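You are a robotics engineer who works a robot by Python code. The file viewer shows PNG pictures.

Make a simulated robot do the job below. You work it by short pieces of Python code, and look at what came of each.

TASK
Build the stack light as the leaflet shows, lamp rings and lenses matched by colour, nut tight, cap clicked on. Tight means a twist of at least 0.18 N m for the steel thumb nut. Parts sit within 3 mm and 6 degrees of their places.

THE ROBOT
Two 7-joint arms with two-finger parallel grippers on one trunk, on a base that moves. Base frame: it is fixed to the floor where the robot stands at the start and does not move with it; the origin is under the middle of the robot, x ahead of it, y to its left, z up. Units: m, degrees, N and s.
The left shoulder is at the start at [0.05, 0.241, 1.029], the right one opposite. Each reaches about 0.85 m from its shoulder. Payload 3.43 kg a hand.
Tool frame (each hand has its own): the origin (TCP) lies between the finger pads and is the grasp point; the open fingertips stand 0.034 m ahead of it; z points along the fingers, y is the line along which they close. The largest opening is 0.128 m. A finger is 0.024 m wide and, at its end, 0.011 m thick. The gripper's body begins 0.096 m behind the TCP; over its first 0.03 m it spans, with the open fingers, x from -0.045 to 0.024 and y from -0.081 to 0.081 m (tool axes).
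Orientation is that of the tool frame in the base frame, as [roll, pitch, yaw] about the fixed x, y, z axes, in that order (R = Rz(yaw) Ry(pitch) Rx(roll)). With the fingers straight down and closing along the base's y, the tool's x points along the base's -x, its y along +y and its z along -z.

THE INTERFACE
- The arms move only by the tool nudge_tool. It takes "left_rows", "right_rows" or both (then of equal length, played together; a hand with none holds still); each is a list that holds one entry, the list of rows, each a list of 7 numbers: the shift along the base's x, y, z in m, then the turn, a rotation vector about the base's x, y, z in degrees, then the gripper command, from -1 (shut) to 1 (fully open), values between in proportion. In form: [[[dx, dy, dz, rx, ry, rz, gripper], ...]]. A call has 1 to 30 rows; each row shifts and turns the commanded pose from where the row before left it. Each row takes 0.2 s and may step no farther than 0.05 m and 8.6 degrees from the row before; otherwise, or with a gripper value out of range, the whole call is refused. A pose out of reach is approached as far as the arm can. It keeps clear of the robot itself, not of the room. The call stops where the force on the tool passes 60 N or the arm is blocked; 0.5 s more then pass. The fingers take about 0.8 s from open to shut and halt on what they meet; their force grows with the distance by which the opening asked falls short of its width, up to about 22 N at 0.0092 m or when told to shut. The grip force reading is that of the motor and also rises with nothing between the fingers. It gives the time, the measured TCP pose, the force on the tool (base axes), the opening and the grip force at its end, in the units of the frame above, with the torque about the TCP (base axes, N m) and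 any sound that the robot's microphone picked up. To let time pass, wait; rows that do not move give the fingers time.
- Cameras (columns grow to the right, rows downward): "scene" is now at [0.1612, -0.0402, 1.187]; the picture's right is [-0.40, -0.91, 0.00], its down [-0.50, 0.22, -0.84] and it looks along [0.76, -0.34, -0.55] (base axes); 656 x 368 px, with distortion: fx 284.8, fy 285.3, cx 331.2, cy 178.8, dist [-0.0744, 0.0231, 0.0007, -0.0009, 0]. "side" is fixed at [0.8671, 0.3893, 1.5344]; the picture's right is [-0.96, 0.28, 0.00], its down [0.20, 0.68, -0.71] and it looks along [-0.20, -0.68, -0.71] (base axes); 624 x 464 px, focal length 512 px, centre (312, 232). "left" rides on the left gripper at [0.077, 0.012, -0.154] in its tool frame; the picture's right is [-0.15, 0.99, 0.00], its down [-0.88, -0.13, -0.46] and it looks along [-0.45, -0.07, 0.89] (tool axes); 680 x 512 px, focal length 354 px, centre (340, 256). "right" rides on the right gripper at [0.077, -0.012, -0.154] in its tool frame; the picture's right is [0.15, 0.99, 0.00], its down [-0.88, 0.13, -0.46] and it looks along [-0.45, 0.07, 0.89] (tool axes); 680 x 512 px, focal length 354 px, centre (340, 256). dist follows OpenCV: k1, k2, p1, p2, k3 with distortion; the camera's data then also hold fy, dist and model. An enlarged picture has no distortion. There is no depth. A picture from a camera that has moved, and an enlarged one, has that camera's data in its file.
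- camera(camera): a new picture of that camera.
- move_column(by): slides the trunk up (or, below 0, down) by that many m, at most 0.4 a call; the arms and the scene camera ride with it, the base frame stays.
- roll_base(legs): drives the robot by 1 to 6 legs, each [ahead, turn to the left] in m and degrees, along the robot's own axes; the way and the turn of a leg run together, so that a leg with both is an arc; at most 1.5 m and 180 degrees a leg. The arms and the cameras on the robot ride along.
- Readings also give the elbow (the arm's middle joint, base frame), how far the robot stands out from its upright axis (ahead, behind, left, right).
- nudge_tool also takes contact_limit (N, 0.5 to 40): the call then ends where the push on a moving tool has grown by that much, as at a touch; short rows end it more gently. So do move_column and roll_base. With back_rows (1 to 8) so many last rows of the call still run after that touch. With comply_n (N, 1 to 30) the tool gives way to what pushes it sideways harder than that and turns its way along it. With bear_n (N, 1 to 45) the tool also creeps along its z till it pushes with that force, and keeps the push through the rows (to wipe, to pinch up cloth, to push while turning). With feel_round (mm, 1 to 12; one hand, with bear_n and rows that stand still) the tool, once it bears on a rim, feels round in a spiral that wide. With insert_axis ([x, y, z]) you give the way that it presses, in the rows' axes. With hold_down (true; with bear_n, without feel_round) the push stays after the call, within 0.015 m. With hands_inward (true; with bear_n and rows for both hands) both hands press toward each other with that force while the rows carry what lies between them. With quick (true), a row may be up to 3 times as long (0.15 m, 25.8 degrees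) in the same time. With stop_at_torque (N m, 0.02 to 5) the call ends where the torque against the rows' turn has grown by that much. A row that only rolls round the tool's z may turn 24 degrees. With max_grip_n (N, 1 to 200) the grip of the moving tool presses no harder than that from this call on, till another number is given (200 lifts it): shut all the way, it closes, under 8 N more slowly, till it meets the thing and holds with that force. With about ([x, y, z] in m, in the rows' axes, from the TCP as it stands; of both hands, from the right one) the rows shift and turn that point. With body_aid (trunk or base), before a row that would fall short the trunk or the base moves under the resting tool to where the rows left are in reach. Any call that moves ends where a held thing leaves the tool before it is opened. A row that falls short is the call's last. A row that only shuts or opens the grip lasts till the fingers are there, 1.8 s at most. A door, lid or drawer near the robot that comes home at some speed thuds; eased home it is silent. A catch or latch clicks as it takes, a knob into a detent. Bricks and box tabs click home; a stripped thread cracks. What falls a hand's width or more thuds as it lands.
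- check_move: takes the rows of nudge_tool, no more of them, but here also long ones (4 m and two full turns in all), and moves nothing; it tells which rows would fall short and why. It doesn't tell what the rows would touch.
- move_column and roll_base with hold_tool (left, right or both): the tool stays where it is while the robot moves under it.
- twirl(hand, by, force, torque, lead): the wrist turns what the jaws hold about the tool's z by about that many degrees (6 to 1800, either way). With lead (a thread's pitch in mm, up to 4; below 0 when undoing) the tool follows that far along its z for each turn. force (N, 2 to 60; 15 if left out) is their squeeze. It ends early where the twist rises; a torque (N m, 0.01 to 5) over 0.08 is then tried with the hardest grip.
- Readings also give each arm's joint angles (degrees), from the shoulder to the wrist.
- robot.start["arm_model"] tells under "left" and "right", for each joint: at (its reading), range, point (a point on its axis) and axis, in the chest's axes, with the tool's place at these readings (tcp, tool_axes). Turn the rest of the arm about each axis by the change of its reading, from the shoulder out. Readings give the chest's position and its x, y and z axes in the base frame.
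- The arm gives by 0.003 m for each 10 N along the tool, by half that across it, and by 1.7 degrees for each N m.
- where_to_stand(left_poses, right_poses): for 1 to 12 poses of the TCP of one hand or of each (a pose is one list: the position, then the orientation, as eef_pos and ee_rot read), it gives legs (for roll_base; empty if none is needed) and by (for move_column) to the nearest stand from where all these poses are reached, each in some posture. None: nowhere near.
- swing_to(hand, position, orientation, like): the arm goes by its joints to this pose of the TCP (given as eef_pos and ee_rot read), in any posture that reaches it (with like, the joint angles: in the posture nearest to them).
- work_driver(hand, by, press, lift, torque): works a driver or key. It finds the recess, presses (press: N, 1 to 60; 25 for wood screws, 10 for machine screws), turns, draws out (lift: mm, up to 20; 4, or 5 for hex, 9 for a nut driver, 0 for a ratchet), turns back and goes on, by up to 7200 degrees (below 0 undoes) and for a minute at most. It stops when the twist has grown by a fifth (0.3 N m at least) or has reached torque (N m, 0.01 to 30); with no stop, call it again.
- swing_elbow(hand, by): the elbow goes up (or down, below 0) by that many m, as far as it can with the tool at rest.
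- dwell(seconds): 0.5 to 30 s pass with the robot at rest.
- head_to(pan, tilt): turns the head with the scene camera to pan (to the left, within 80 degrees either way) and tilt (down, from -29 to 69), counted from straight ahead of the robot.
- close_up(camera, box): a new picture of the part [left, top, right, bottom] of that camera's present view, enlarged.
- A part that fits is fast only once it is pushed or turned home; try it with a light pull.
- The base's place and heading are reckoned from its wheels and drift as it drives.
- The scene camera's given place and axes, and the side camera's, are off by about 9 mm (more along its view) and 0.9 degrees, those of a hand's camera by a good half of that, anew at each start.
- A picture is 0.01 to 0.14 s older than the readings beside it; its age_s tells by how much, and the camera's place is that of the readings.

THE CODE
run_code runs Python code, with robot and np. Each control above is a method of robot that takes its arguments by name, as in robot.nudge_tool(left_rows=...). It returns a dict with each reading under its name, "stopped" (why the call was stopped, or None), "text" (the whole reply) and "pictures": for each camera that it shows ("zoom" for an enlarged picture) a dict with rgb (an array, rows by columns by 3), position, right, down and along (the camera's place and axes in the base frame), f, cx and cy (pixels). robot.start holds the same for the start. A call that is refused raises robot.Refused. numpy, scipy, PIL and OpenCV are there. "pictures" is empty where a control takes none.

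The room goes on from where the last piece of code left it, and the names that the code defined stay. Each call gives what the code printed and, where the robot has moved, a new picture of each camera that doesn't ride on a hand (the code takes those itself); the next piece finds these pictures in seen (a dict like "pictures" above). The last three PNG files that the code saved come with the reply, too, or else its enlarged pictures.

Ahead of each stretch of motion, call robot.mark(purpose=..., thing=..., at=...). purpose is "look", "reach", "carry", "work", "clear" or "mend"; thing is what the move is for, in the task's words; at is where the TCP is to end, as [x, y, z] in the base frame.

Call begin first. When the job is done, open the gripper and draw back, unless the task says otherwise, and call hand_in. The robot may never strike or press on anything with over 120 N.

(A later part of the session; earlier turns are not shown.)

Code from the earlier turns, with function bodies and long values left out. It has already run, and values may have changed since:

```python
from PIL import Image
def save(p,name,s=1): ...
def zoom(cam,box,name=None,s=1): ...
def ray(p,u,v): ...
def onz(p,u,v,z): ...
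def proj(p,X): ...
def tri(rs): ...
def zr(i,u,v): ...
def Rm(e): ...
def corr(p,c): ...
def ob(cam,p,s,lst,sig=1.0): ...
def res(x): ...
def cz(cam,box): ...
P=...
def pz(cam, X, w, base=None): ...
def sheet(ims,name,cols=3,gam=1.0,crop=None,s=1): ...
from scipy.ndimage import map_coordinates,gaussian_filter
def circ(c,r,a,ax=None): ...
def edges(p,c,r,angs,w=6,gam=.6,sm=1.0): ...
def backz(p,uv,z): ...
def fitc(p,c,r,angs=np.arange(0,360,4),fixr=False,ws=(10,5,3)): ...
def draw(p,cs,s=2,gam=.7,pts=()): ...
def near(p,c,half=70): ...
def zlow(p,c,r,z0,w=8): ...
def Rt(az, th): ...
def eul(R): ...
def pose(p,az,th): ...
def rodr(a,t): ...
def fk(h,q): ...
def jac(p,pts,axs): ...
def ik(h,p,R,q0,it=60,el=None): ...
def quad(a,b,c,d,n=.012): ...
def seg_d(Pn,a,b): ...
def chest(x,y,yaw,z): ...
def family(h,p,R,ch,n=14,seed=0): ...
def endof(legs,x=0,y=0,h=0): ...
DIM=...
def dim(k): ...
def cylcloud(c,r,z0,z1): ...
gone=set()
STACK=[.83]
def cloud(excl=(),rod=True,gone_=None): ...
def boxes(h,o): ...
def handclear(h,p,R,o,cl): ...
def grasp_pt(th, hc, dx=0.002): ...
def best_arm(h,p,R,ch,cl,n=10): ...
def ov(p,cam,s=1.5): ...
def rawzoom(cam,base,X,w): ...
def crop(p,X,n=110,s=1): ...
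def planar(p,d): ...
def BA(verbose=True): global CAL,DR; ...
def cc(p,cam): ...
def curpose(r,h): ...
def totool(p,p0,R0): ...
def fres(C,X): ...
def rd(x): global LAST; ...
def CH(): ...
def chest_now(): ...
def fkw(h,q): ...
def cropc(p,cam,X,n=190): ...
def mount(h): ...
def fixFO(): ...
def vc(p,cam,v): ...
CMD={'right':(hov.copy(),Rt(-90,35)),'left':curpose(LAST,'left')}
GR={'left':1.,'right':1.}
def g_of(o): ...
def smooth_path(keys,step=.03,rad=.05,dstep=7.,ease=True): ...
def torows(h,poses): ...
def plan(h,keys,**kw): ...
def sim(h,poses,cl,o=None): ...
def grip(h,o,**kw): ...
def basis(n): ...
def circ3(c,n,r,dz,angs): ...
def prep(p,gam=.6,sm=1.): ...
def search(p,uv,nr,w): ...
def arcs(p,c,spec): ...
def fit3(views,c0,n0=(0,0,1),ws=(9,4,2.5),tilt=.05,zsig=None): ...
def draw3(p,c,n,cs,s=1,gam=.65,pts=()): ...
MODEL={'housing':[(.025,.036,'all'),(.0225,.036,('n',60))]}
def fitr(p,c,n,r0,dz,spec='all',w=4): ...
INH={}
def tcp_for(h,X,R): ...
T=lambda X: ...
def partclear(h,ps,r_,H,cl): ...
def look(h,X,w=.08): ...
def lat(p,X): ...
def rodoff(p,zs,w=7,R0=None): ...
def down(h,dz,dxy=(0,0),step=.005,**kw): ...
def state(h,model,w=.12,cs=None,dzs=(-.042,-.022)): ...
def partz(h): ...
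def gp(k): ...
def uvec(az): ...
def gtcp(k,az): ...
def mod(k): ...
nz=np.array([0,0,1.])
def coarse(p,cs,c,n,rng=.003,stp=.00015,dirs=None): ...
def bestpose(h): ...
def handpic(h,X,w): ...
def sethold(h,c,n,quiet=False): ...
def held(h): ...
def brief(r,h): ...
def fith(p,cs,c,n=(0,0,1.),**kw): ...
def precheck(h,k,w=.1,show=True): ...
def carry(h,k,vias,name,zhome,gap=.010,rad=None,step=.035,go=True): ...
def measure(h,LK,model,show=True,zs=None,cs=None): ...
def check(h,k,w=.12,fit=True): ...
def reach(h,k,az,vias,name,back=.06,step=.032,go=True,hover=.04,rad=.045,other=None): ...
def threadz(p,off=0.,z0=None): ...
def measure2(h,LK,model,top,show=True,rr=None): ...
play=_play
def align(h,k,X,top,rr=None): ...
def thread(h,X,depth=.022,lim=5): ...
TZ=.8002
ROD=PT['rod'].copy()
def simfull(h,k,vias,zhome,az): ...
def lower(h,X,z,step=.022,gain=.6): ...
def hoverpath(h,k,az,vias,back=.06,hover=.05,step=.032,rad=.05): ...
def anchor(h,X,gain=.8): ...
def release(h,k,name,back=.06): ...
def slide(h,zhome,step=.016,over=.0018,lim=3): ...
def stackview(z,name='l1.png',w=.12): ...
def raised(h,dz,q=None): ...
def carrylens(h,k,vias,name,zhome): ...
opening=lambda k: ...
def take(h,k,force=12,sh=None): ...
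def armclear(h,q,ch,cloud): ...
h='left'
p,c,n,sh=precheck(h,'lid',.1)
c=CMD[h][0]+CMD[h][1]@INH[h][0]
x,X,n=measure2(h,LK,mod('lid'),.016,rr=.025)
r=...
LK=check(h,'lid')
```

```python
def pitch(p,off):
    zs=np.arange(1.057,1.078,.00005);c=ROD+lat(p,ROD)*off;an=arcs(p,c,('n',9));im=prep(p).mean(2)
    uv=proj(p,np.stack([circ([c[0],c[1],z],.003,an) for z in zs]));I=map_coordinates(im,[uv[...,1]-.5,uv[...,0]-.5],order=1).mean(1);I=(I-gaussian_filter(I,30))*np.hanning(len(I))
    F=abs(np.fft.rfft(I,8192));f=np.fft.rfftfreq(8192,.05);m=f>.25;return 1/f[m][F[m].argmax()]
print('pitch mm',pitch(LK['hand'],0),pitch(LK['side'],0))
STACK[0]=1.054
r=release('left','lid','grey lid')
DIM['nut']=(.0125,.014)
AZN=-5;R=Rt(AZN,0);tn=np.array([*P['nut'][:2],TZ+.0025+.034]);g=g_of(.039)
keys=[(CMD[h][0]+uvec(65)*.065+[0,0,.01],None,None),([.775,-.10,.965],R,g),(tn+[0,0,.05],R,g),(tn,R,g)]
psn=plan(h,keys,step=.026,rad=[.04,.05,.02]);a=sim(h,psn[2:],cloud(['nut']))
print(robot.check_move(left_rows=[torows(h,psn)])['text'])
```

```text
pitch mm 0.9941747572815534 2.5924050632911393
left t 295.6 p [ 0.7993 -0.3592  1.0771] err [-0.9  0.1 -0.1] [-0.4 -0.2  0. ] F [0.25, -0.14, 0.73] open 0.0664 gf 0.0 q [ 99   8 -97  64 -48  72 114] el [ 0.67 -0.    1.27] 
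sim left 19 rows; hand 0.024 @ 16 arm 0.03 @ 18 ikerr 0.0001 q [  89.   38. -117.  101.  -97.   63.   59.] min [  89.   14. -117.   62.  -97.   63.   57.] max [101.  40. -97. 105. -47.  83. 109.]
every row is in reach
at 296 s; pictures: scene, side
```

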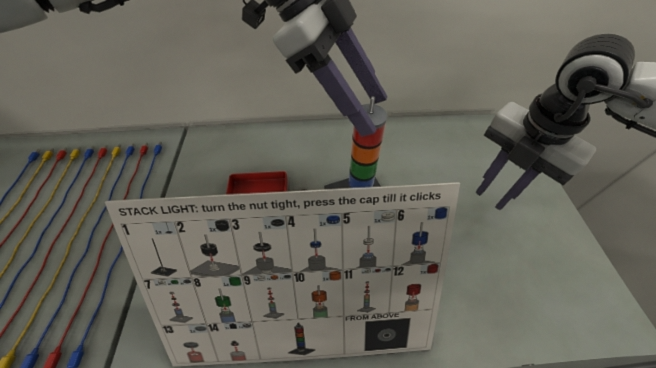

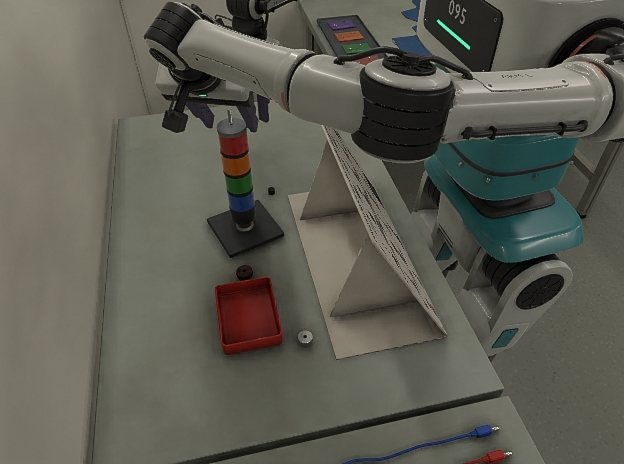

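```python
keys=[(CMD[h][0]+uvec(65)*.065+[0,0,.01],None,None),([.775,-.10,.965],R,g),(tn+[0,0,.04],R,g)]
ps=plan(h,keys,step=.026,rad=[.04,.05]);a=sim(h,ps[2:],cloud(['nut']));assert a[1]>.025
robot.mark(purpose='reach',thing='steel thumb nut',at=tn.tolist())
r=play({h:ps})
ps=plan(h,[(tn,R,g)],step=.012);a=sim(h,ps,cloud(['nut']))
pn=handpic(h,[*P['nut'][:2],TZ+.01],.07)
MODEL['nut']=[(.0032,.014,'all')]
c=coarse(pn,MODEL['nut'],np.array([*P['nut'][:2],TZ]),nz,dirs='h');c,n,q=fit3([(pn,MODEL['nut'])],c,nz,ws=(4,3,2),tilt=.001,zsig=.0001);print(c,q,c-P['nut'])
Image.fromarray(draw3(pn,c,n,MODEL['nut']+[(.0125,.0135,'all')],1.3)).save('l0.png')
a,b=stackview(1.045,'l1.png',.09);c_=coarse(a,mod('lid')[1:],np.array([ROD[0],ROD[1],1.0375]),nz);print('lid from the side',c_-[ROD[0],ROD[1],0])
```

```text
sim left 17 rows; hand 0.027 @ 16 arm 0.04 @ 16 ikerr 0.0001 q [  93.   40. -115.  104.  -94.   67.   59.] min [  93.   14. -115.   62.  -94.   67.   57.] max [101.  40. -97. 104. -47.  83. 109.]
left t 299.9 p [ 0.7464 -0.0798  0.8745] err [-1.  -0.1 -2.2] [-0.3  0.2 -0.1] F [-0.1, -0.7, -0.5] open 0.039 gf 0.1 q [  92   40 -114  104  -94   67   58] el [0.61 0.16 1.23] 
sim left 5 rows; hand 0.024 @ 1 arm 0.029 @ 4 ikerr 0.0001 q [  88.   38. -116.  101.  -97.   64.   59.] min [  88.   38. -116.  101.  -97.   64.   59.] max [  91.   40. -114.  104.  -95.   67.   59.]
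[ 0.7472 -0.0798  0.8002] (0.44, 80, 89) [-0.0002 -0.0001 -0.0138]
lid from the side [0.     0.     1.0375]
at 300 s; pictures: scene, side, l0.png, l1.png
```

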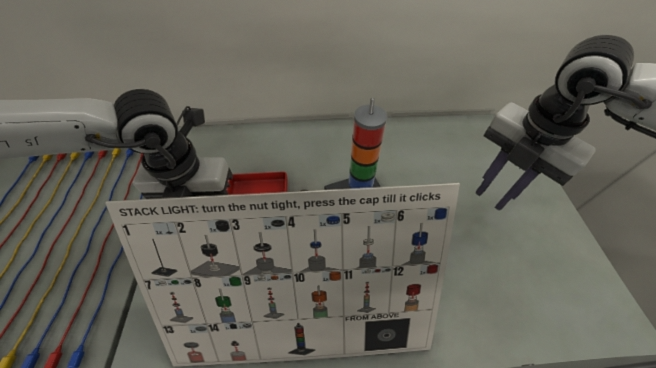

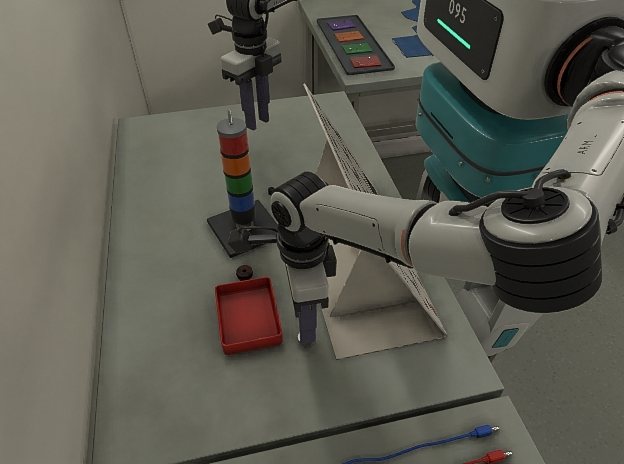

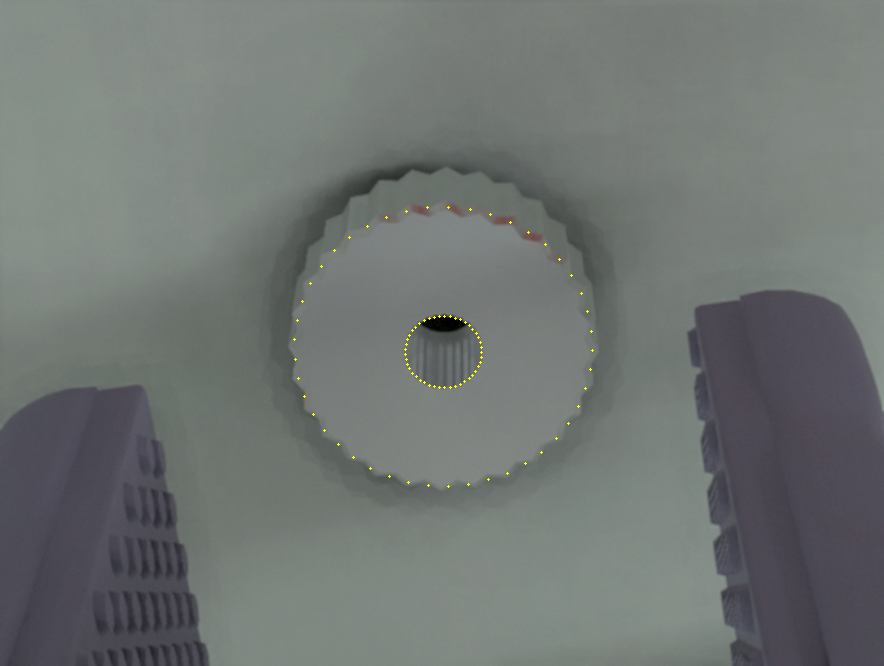

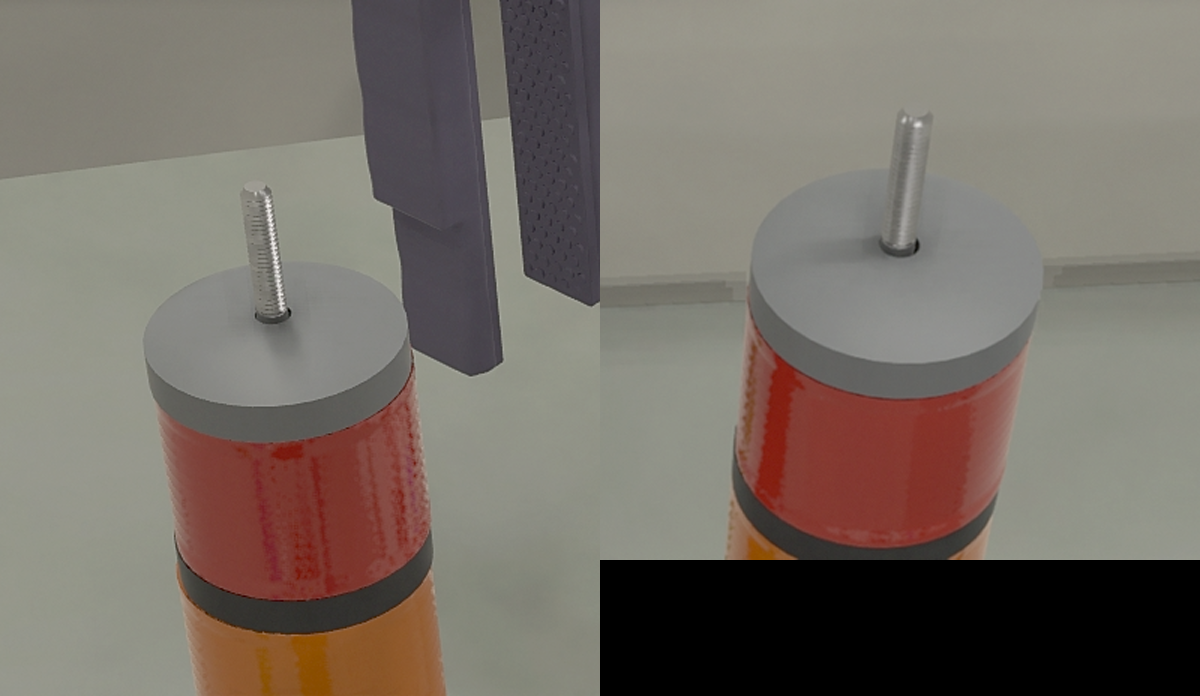

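```python
CMD[h]=(CMD[h][0]+[-.0003,0,-.001],CMD[h][1])
ps=plan(h,[(tn,R,g)],step=.012);r=play({h:ps})
def nutfit(h,c0,w=.06):
    p=handpic(h,c0+[0,0,.01],w);m=MODEL['nut']+[(.01235,.0137,'all')]
    c=coarse(p,m,c0,nz,dirs='h');c,n,q=fit3([(p,MODEL['nut'])],c,nz,ws=(4,3,2),tilt=.001,zsig=.0001)
    p0,R0=bestpose(h);print('nut',c,q,'in tool',R0.T@(c-p0))
    return p,c
pn,c=nutfit(h,np.array([*P['nut'][:2],TZ]))
p0,R0_=bestpose(h)
Image.fromarray(draw3(pn,c,nz,MODEL['nut']+[(.0125,.0135,'all')],1.3,pts=[p0+R0_@[x_,y_,.034] for x_ in(-.012,.012) for y_ in(-.0202,.0202)])).save('l0.png')
```

```text
left t 301.1 p [ 0.7463 -0.0788  0.8377] err [-1.1  0.9  1. ] [-0.3  0.3 -0.1] F [-0.1, -1.5, 0.3] open 0.039 gf 0.0 q [  87   39 -115  101  -98   64   58] el [0.61 0.16 1.21] 
nut [ 0.7474 -0.0802  0.8002] (0.66, 57, 87) in tool [0.0005 0.0006 0.0368]
at 301 s; pictures: scene, side, l0.png
```

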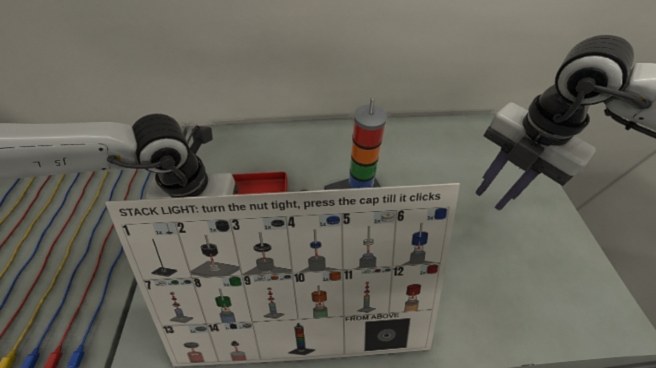

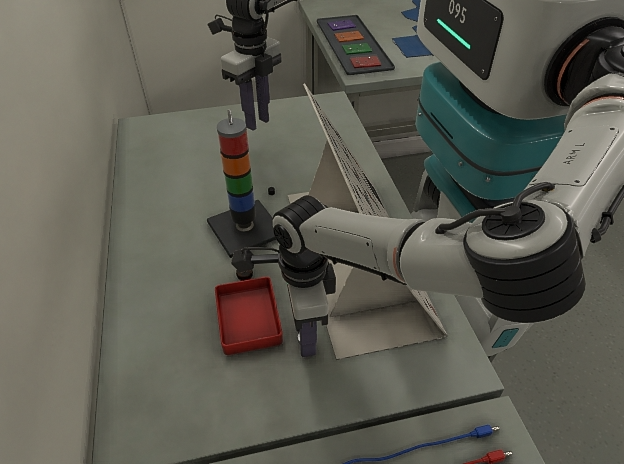

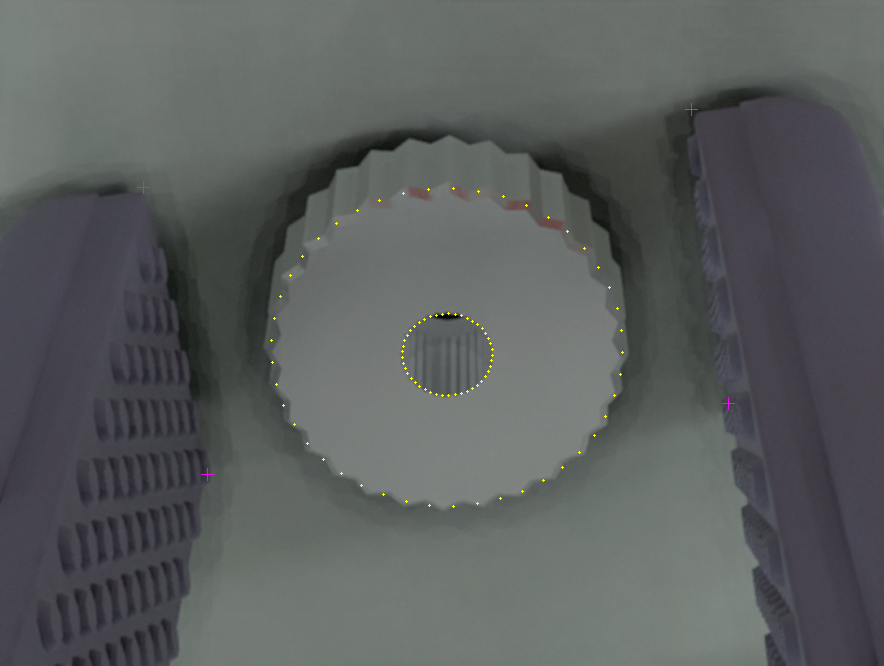

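```python
r=grip(h,0,max_grip_n=16)
pn,c=nutfit(h,np.array([*P['nut'][:2],TZ]));sethold(h,c,nz);gone.add('nut')
AZN=70;R=Rt(AZN,0);T=lambda X_,R_:tcp_for(h,X_,R_)
keys=[(T([c[0]+.006,c[1],.88],Rt(-5,0)),Rt(-5,0),None),(T([.785,-.14,1.03],Rt(5,0)),Rt(5,0),None),(T([.793,-.31,1.112],Rt(58,0)),Rt(58,0),None),(T(ROD+[0,0,.016],R),R,None),(T(ROD+[0,0,.007],R),R,None)]
ps=plan(h,keys,step=.03,rad=[.04,.07,.03,.004]);cl=cloud();a=sim(h,ps,cl,o=.025);b=partclear(h,ps,.0125,.014,cl)
print(robot.check_move(left_rows=[torows(h,ps)])['text'])
assert a[0]>.008 and a[1]>.025 and a[2]<.001
robot.mark(purpose='carry',thing='steel thumb nut',at=T(ROD,R).tolist())
r=play({h:ps})
LK=look(h,ROD+[0,0,-.005],.1)
c,n=held(h);LID=np.array([ROD[0],ROD[1],1.0375])
sheet([draw3(q,c,n,MODEL['nut']+[(.0125,.0135,'all')],pts=[ROD]) for q in LK.values()],'l0.png',3,crop=(90,0,590,512))
```

```text
left t 302.5 p [ 0.7463 -0.0789  0.8379] err [-1.1  0.8  1.2] [-0.3  0.2 -0.1] F [-0.04, 0.03, 0.05] open 0.0252 gf 12.0 q [  87   39 -115  101  -98   64   58] el [0.61 0.16 1.21] 
nut [ 0.7475 -0.0798  0.8002] (0.62, 59, 87) in tool [0.0006 0.0001 0.0368]
in hand [0.0006 0.0001 0.0368] [-0.0017  0.0026 -1.    ]
sim left 20 rows; hand 0.017 @ 19 arm 0.038 @ 0 ikerr 0.0 q [ 114.  -14. -102.   50.  -61.   92.  131.] min [  89.  -14. -115.   50.  -96.   66.   58.] max [ 116.   40. -100.  105.  -61.   93.  131.]
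part clear [0.021 0.024 0.047 0.073 0.092 0.105 0.118 0.115 0.113 0.113 0.116 0.118 0.104 0.086 0.072 0.063 0.048 0.026 0.018 0.009]
every row is in reach
left t 307.1 p [ 0.7934 -0.3694  1.124 ] err [-1.3  1.5  0.2] [-0.1 -0.2 -0.3] F [-0.2, 0.2, -0.4] open 0.0252 gf 11.1 q [ 114  -13 -102   52  -61   91  131] el [ 0.64 -0.11  1.34]
at 307 s; pictures: scene, side, l0.png
```

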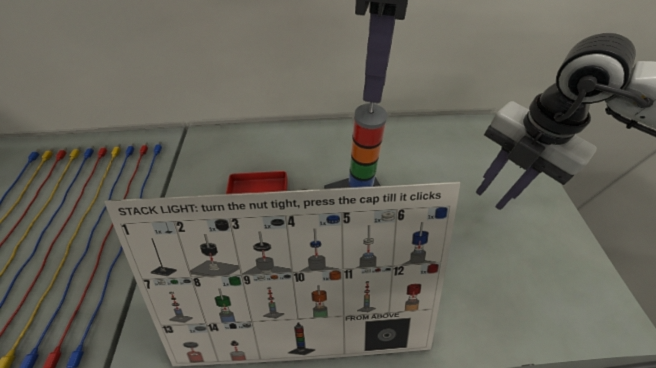

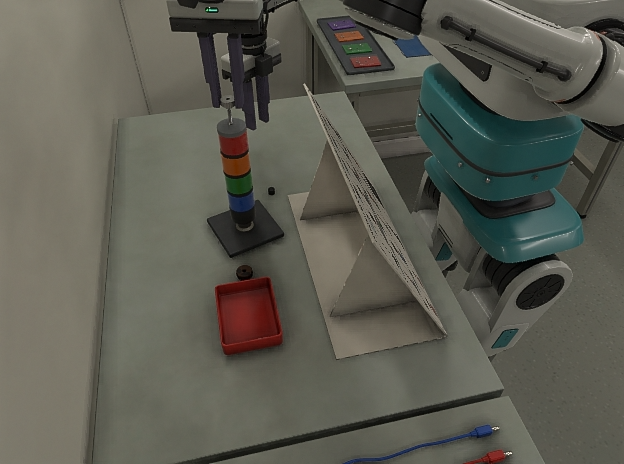

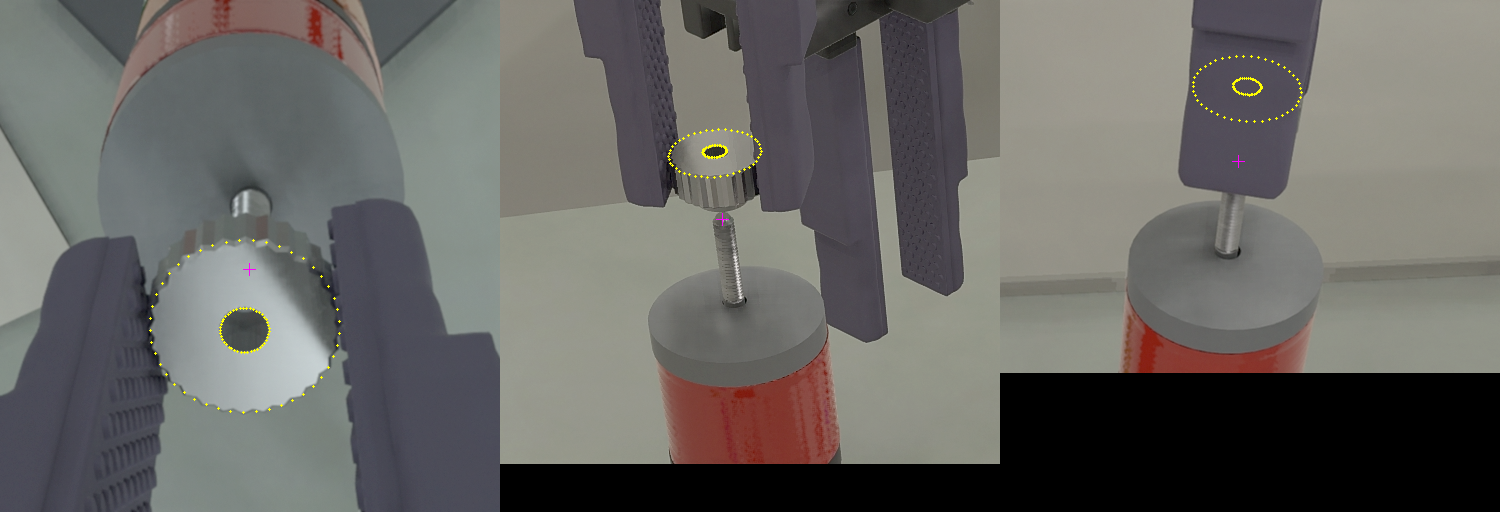

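```python
def fitfix(p,m,c,rng=.003):
    c=coarse(p,m,np.array(c,float),nz,rng=rng,dirs='h');c,n,q=fit3([(p,m)],c,nz,ws=(3,2),tilt=.0003,zsig=.00005);return c,q
mL=[(.025,.012,('n',80))]
zs=np.arange(1.057,1.075,.0004)
lo={}
for k in('side','scene'):
    c,q=fitfix(LK[k],mL+[(.025,.012,('f',45))],LID);ro=rodoff(LK[k],zs);e=lat(LK[k],ROD);lo[k]=(e[:2],(c-ROD)@e-(ro[0] if ro else 0));print(k,(c-LID)*1000,q,ro,lo[k])
LIDO=np.linalg.solve([lo['side'][0],lo['scene'][0]],[lo['side'][1],lo['scene'][1]]);print('lid off rod',LIDO*1000)
LID=np.r_[ROD[:2]+LIDO,1.0375]
def measureV(h,LK,m,top,ref=None,refc=None,extra=()):
    ref=ref or mL;refc=LID if refc is None else refc
    c,n=held(h);rays=[];ims=[]
    for k in('hand','side'):
        p=LK[k];cl_,ql=fitfix(p,ref,refc);ck,q=fitfix(p,m,c);sh=refc-cl_
        if k=='side': sh=sh*0
        d=ck+[0,0,top]-p['position'];rays.append((p['position']+sh,d/np.linalg.norm(d)))
        print(k,'ref',np.round((cl_-refc)*1000,2),ql,'part',np.round((ck-ROD)*1000,2),q)
        a=draw3(p,ck,nz,list(m)+list(extra));p2=dict(p);p2['rgb']=a;ims.append(draw3(p2,cl_,nz,ref,gam=1))
    X,e=tri(rays);X=X-[0,0,top];print('OFFSET',np.round((X-ROD)*1000,2),e)
    p=LK['scene'];ims.append(draw3(p,X,nz,list(m)+list(extra),pts=[ROD]));sheet(ims,'l0.png',3,crop=(90,0,590,512));return X
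X=measureV(h,LK,MODEL['nut'],.014,extra=[(.0125,.0135,'all')])
```

```text
side [-0.2087  0.0147 -0.0025] (0.26, 68, 80) (np.float64(0.0005876075568705225), np.float64(0.0022705595146683176), np.float64(6.848184649236439e-05)) (array([ 0.996 , -0.0896]), np.float64(-0.0007968207146059412))
scene [-1.2089 -0.044  -0.0041] (0.4, 52, 77) (np.float64(-3.196660527850052e-05), np.float64(0.002937581207612401), np.float64(6.662596311967671e-07)) (array([0.2833, 0.959 ]), np.float64(-0.00035271320734066617))
lid off rod [-0.8115 -0.128 ]
hand ref [ 1.23  1.81 -0.  ] (0.45, 24, 35) part [-0.36  0.5   7.07] (0.02, 90, 90)
side ref [ 0.6   0.07 -0.  ] (0.01, 49, 50) part [-0.61  1.04  7.07] (0.2, 90, 90)
OFFSET [-1.39 -1.84  5.59] [0.0005, 0.0005]
at 307 s; pictures: l0.png
```

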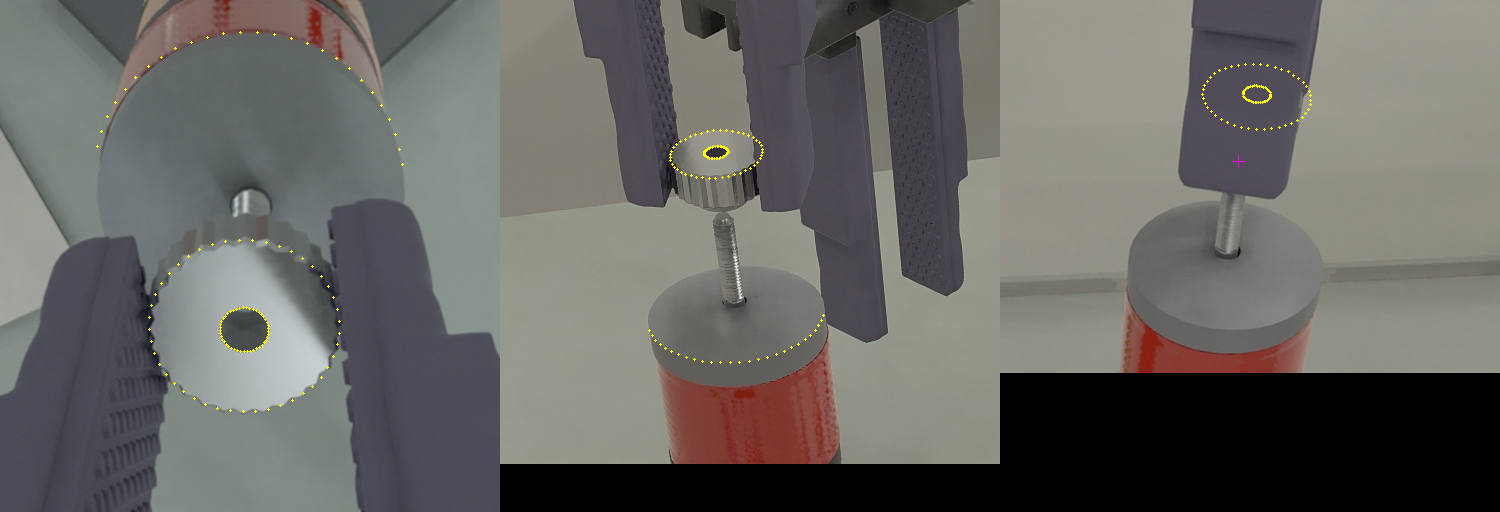

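```python
LID=np.array([ROD[0]-.0002,ROD[1]-.0002,1.0375])
h='left'
c,n=held(h);print(c-ROD,n)
LK=look(h,ROD+[0,0,.005],.07)
from PIL import Image
m=MODEL['nut']+[(.01235,.0137,'all'),(.01235,.004,'all')]
ims=[]
for k in('hand','side','scene'):
    ims.append(LK[k]['rgb'])
sheet(ims,'l0.png',3,crop=(90,0,590,512))
ims=[draw3(LK[k],c,nz,m,pts=[ROD]) for k in('hand','side','scene')]
sheet(ims,'l1.png',3,crop=(90,0,590,512))
```

```text
[-0.0003  0.0004  0.0071] [ 0.0002 -0.0019  1.    ]
at 307 s; pictures: l0.png, l1.png
```

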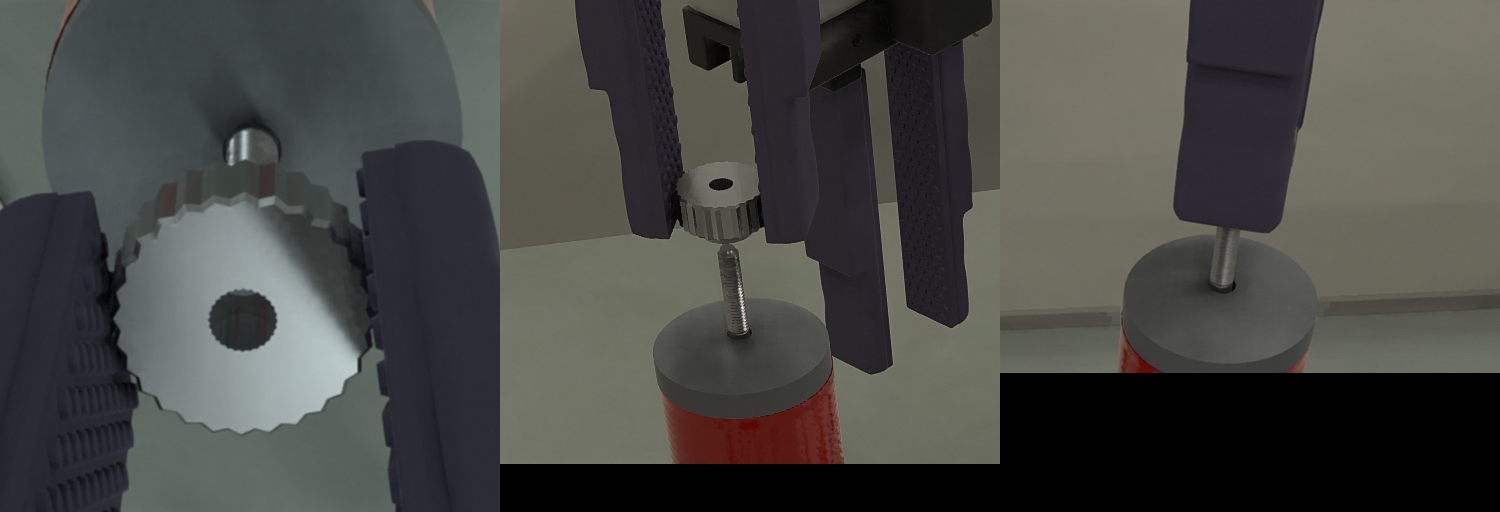

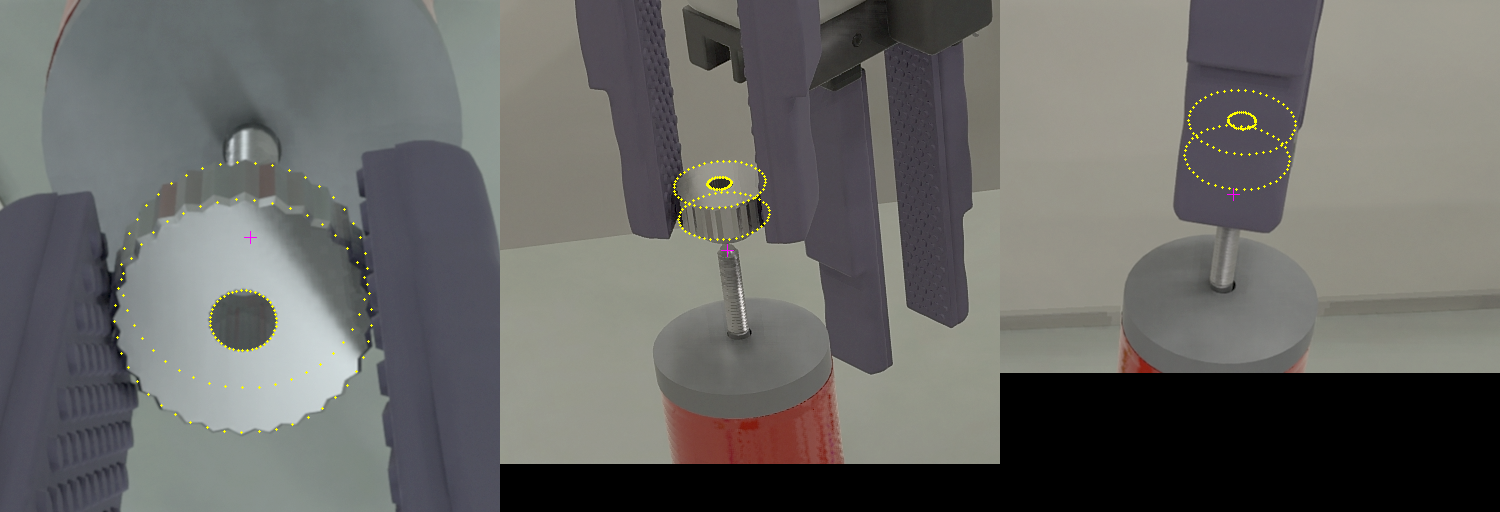

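```python
h='left'
robot.mark(purpose='carry',thing='steel thumb nut',at=[0.795,-0.3711,1.114])
r=down(h,.013,dxy=(.0004,-.0003),step=.002,contact_limit=4)
print(r['text'])
c,n=held(h);print((c-ROD)*1000,n)
LK=look(h,ROD+[0,0,.005],.07)
ims=[draw3(LK[k],c,nz,m,pts=[ROD]) for k in('hand','side','scene')]
sheet(ims,'l1.png',3,crop=(90,0,590,512))
```

```text
left t 308.8 p [ 0.7948 -0.3701  1.111 ] err [-0.3  1.1  0.2] [-0.1 -0.3 -0.3] F [0.6, -0.5, 0.6] open 0.0252 gf 11.7 q [ 113  -12 -103   53  -62   90  132] el [ 0.64 -0.11  1.34] 
t: 308.8
left_eef_pos: [0.7948, -0.3701, 1.111]
left_ee_rot: [179.7, 0.0, 69.7]
left_force: [0.6, -0.5, 0.6]
left_moment: [-0.02, 0.0, 0.0]
left_opening: 0.0252
left_gripper_force: 11.7
left_joint angles: [113.0, -12.5, -102.8, 53.3, -61.7, 89.7, 132.1]
left_elbow: [0.6394, -0.1119, 1.3374]
right_eef_pos: [0.7154, -0.6009, 0.9296]
right_ee_rot: [-179.9, 0.0, -55.2]
right_force: [0.2, -0.1, 0.0]
right_moment: [0.0, 0.01, -0.02]
right_opening: 0.0307
right_gripper_force: 0.1
right_joint angles: [51.1, 67.8, -55.5, 114.7, -103.4, 93.5, 98.0]
right_elbow: [0.4802, -0.7895, 1.1525]
left joints allow a turn about the tool's z of: [300.0, -40.0]
trunk travel left (down, up): [-0.397, 0.004]
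robot x, y, heading: [0.3146, -0.2722, 0.9]
stands out: [0.548, 0.28, 0.301, 0.592]
chest position: [0.3129, -0.2706, 1.2248]
chest axes: [[0.9999, 0.0135, -0.0001], [-0.0135, 0.9999, 0.0], [0.0001, 0.0, 1.0]]
head pan, tilt: [-8.0, 54.0]
[ 0.4008 -0.0043 -5.9273] [-0.0006 -0.0016  1.    ]
at 309 s; pictures: scene, side, l1.png
```

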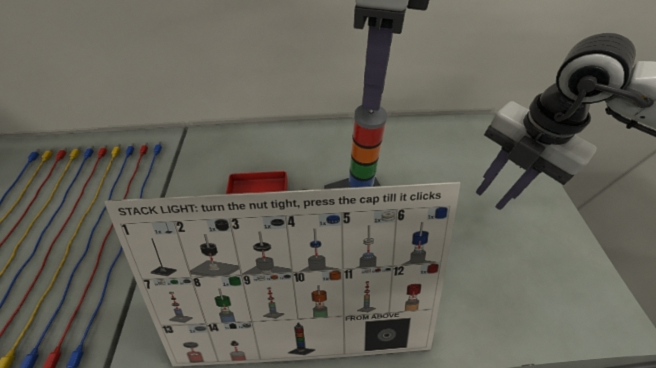

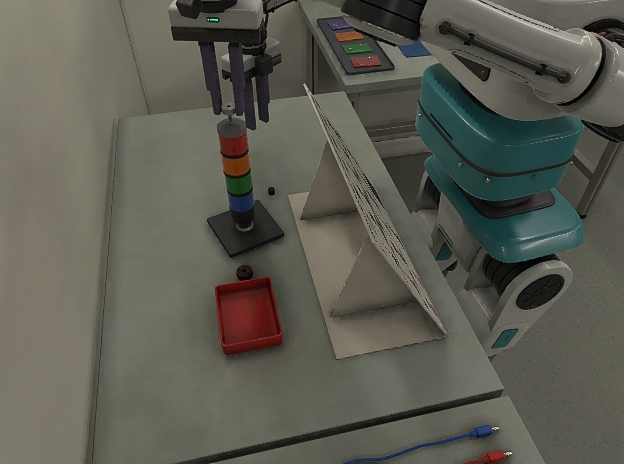

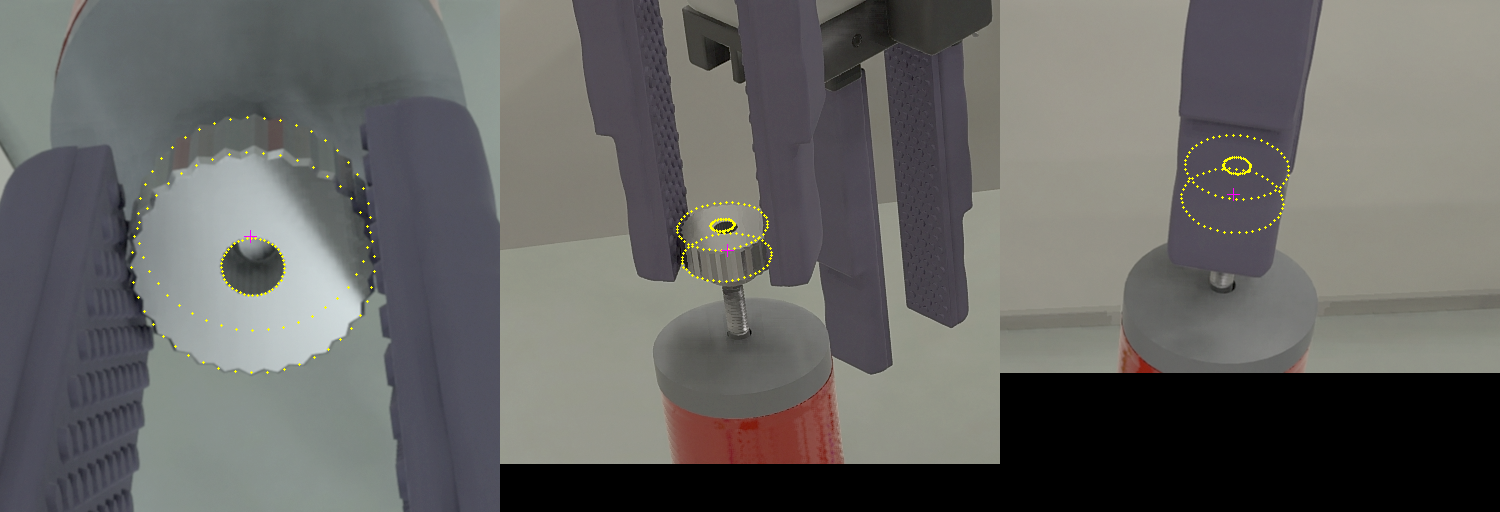

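```python
r=down(h,.018,step=.0015,contact_limit=3)
print(r['left_force'],r['left_moment'],r['stopped'])
c,n=held(h);print((c-ROD)*1000,n)
LK=look(h,ROD+[0,0,.0],.07)
ims=[draw3(LK[k],c,nz,m,pts=[ROD]) for k in('hand','side','scene')]
sheet(ims,'l1.png',3,crop=(90,0,590,512))
```

```text
left t 311.7 p [ 0.7954 -0.3711  1.094 ] err [0.3 0.1 0. ] [-0.1 -0.2 -0.3] F [-0.5, 0.7, 0.5] open 0.0252 gf 11.6 q [ 112  -12 -104   54  -62   88  133] el [ 0.64 -0.11  1.33] STOP stopped in row 12 (left hand): the force on the tool changed by as much as was asked; the 
[-0.5, 0.7, 0.5] [-0.07, 0.03, 0.01] stopped in row 12 (left hand): the force on the tool changed by as much as was asked; the commanded pose now lies on the row's line, as far along as the tool got
[  0.5506  -0.2932 -22.7589] [ 0.0002 -0.0019  1.    ]
at 312 s; pictures: scene, side, l1.png
```

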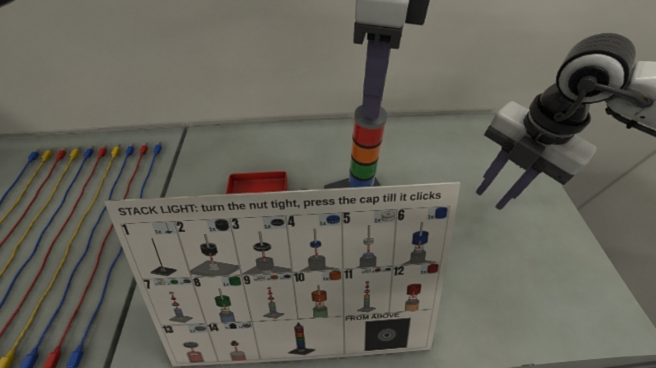

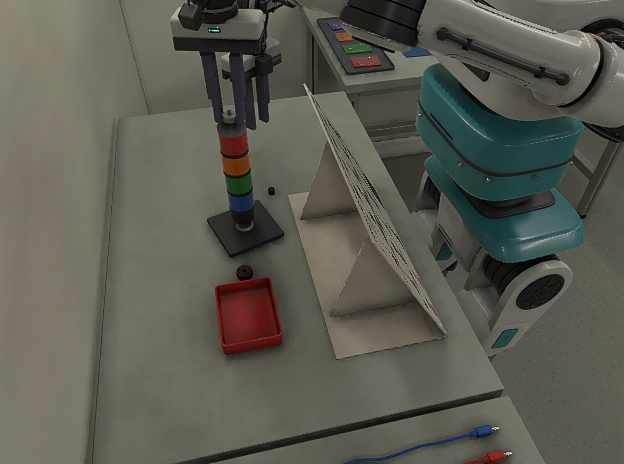

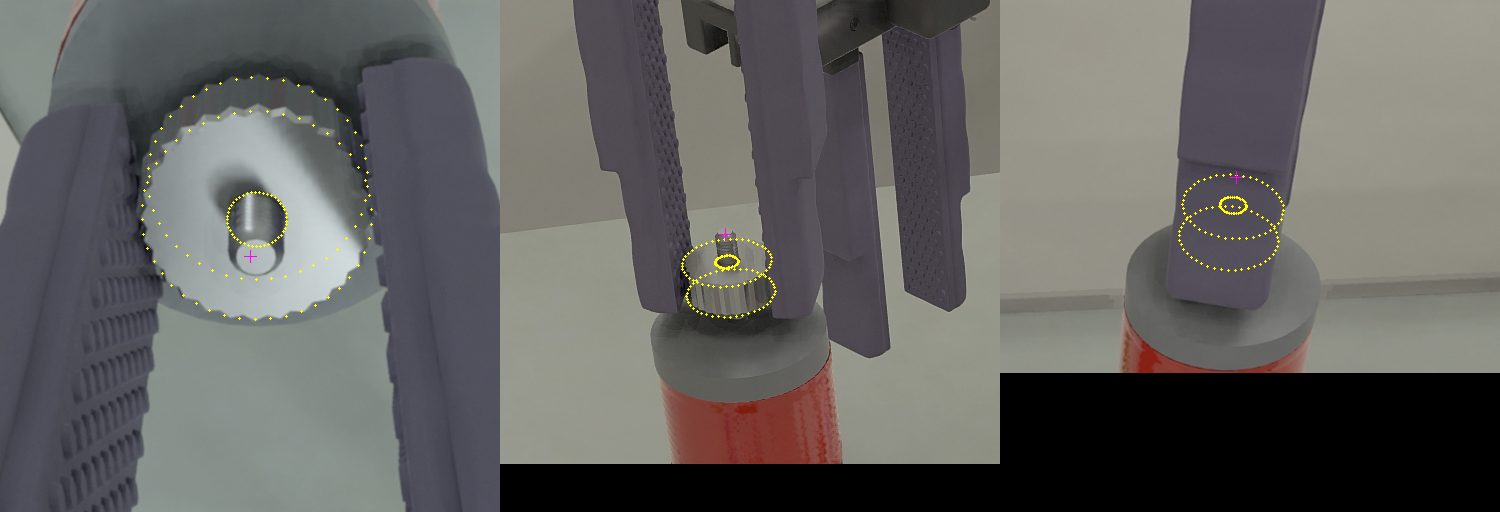

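```python
robot.mark(purpose='work',thing='steel thumb nut',at=[0.795,-0.3705,1.090])
ab=CMD[h][1]@INH[h][0];ab[2]=0
rows=[[0,0,0,0,0,-20,-1]]*13
try:
    r=rd(robot.nudge_tool(left_rows=[rows],bear_n=3,stop_at_torque=.2,about=list(map(float,ab))))
except robot.Refused as e:
    print('refused',e)
else:
    print(r['text'])
    p,R=curpose(r,h);CMD[h]=(p,R)
    c,n=held(h);print((c-ROD)*1000,n)
    LK=look(h,ROD+[0,0,-.01],.07)
    ims=[draw3(LK[k],c,nz,m,pts=[ROD]) for k in('hand','side','scene')]
    sheet(ims,'l1.png',3,crop=(90,0,590,512))
```

```text
t: 314.8
left_eef_pos: [0.7956, -0.37, 1.0937]
left_ee_rot: [179.9, 0.2, 169.7]
left_force: [0.0, -1.0, 2.0]
left_moment: [0.01, -0.02, 0.04]
left_opening: 0.0251
left_gripper_force: 12.7
left_joint angles: [102.1, -11.7, -87.1, 53.9, -80.9, 97.3, -124.6]
left_elbow: [0.6551, -0.108, 1.2864]
right_eef_pos: [0.7152, -0.6008, 0.9297]
right_ee_rot: [-179.8, 0.0, -55.2]
right_force: [0.2, -0.3, 0.3]
right_moment: [-0.02, 0.01, -0.01]
right_opening: 0.0307
right_gripper_force: 0.0
right_joint angles: [51.1, 67.8, -55.5, 114.7, -103.4, 93.5, 98.0]
right_elbow: [0.4802, -0.7895, 1.1525]
left joints allow a turn about the tool's z of: [40.0, -300.0]
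trunk travel left (down, up): [-0.396, 0.005]
robot x, y, heading: [0.3146, -0.2722, 0.9]
stands out: [0.527, 0.28, 0.301, 0.592]
chest position: [0.3126, -0.2706, 1.2249]
chest axes: [[0.9999, 0.0136, 0.0002], [-0.0136, 0.9999, 0.0], [-0.0002, 0.0, 1.0]]
head pan, tilt: [-8.0, 53.9]
[  0.1868   0.7072 -23.0606] [-0.0016  0.0012  1.    ]
at 315 s; pictures: scene, side, l1.png
```

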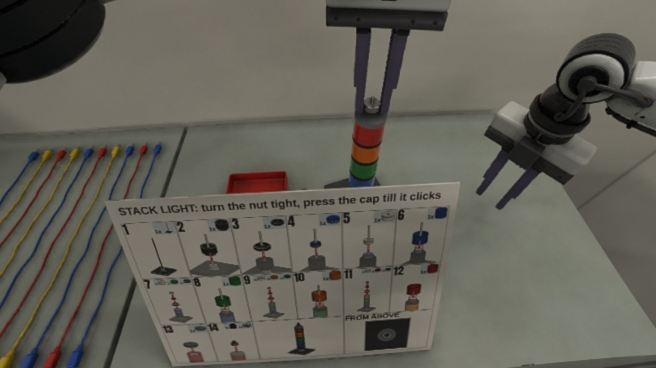

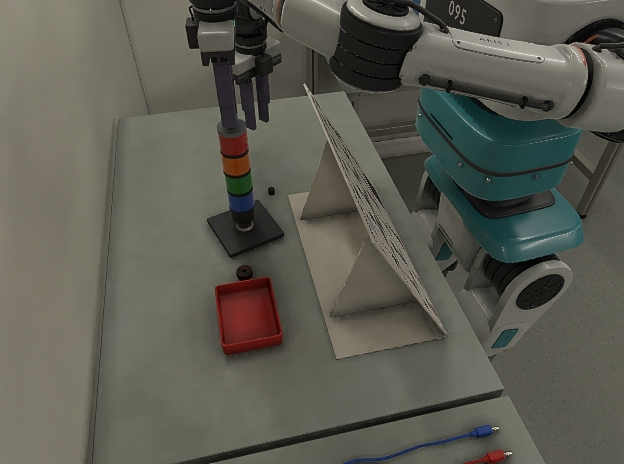

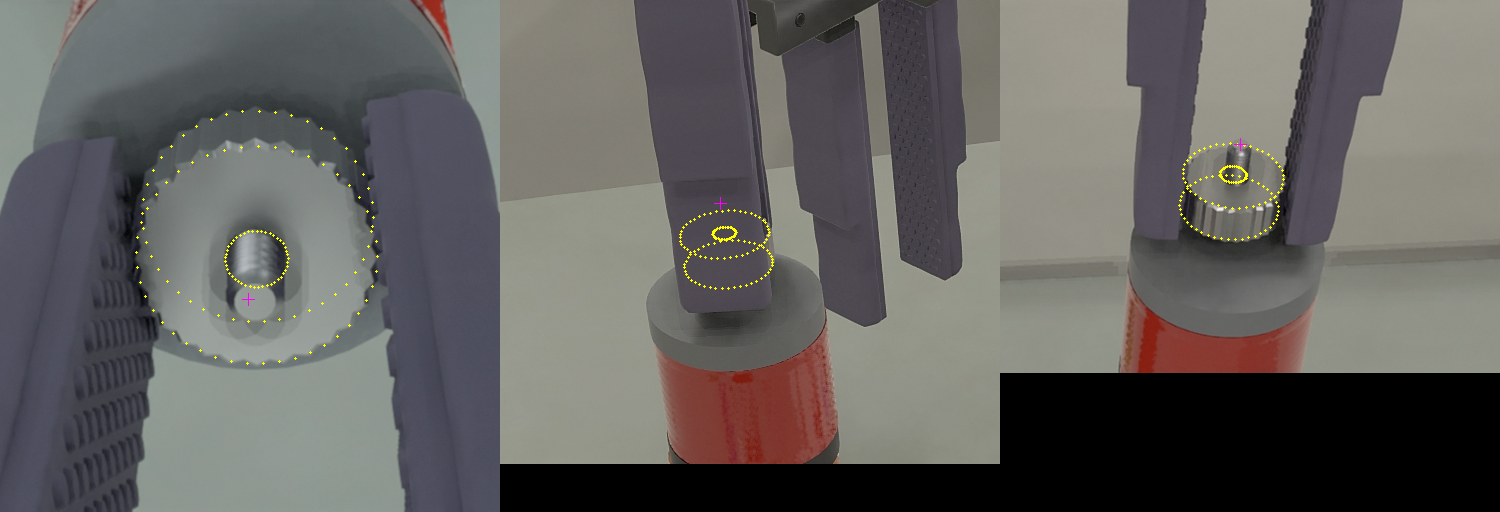

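```python
LK0=LK
r=rd(robot.twirl(hand='left',by=1800,force=15,torque=.27,lead=1.0))
print(r['text'])
p,R=curpose(r,h);CMD[h]=(p,R);GR[h]=g_of(r['left_opening'])
c=np.array([ROD[0],ROD[1],1.0535])
LK=look(h,ROD+[0,0,-.015],.07)
ims=[draw3(LK[k],c,nz,m,pts=[ROD]) for k in('hand','side','scene')]
sheet(ims,'l1.png',3,crop=(90,0,590,512))
```

```text
t: 383.5
left_eef_pos: [0.7946, -0.3696, 1.0904]
left_ee_rot: [-179.7, 0.2, 148.7]
left_force: [-0.4, -0.4, -0.4]
left_mean force: [-0.14, 0.02, -0.13]
left_moment: [0.0, -0.02, -0.02]
left_opening: 0.04
left_gripper_force: 0.0
left_joint angles: [100.0, -11.2, -84.3, 54.9, -84.0, 98.3, -145.0]
left_elbow: [0.6596, -0.1073, 1.2784]
right_eef_pos: [0.7153, -0.6008, 0.9297]
right_ee_rot: [-179.9, 0.0, -55.2]
right_force: [0.2, -0.4, -0.1]
right_mean force: [-0.1, -0.01, -0.06]
right_moment: [-0.01, 0.01, -0.01]
right_opening: 0.0307
right_gripper_force: 0.0
right_joint angles: [51.1, 67.8, -55.5, 114.7, -103.4, 93.5, 98.0]
right_elbow: [0.4802, -0.7895, 1.1525]
trunk travel left (down, up): [-0.396, 0.005]
robot x, y, heading: [0.3146, -0.2722, 0.9]
stands out: [0.534, 0.28, 0.301, 0.592]
chest position: [0.3128, -0.2706, 1.2248]
chest axes: [[0.9999, 0.0136, 0.0], [-0.0136, 0.9999, 0.0], [0.0, 0.0, 1.0]]
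head pan, tilt: [-8.0, 54.0]
fingers rolled: 1100.0
strokes: 7
at 384 s; pictures: scene, side, l1.png
```

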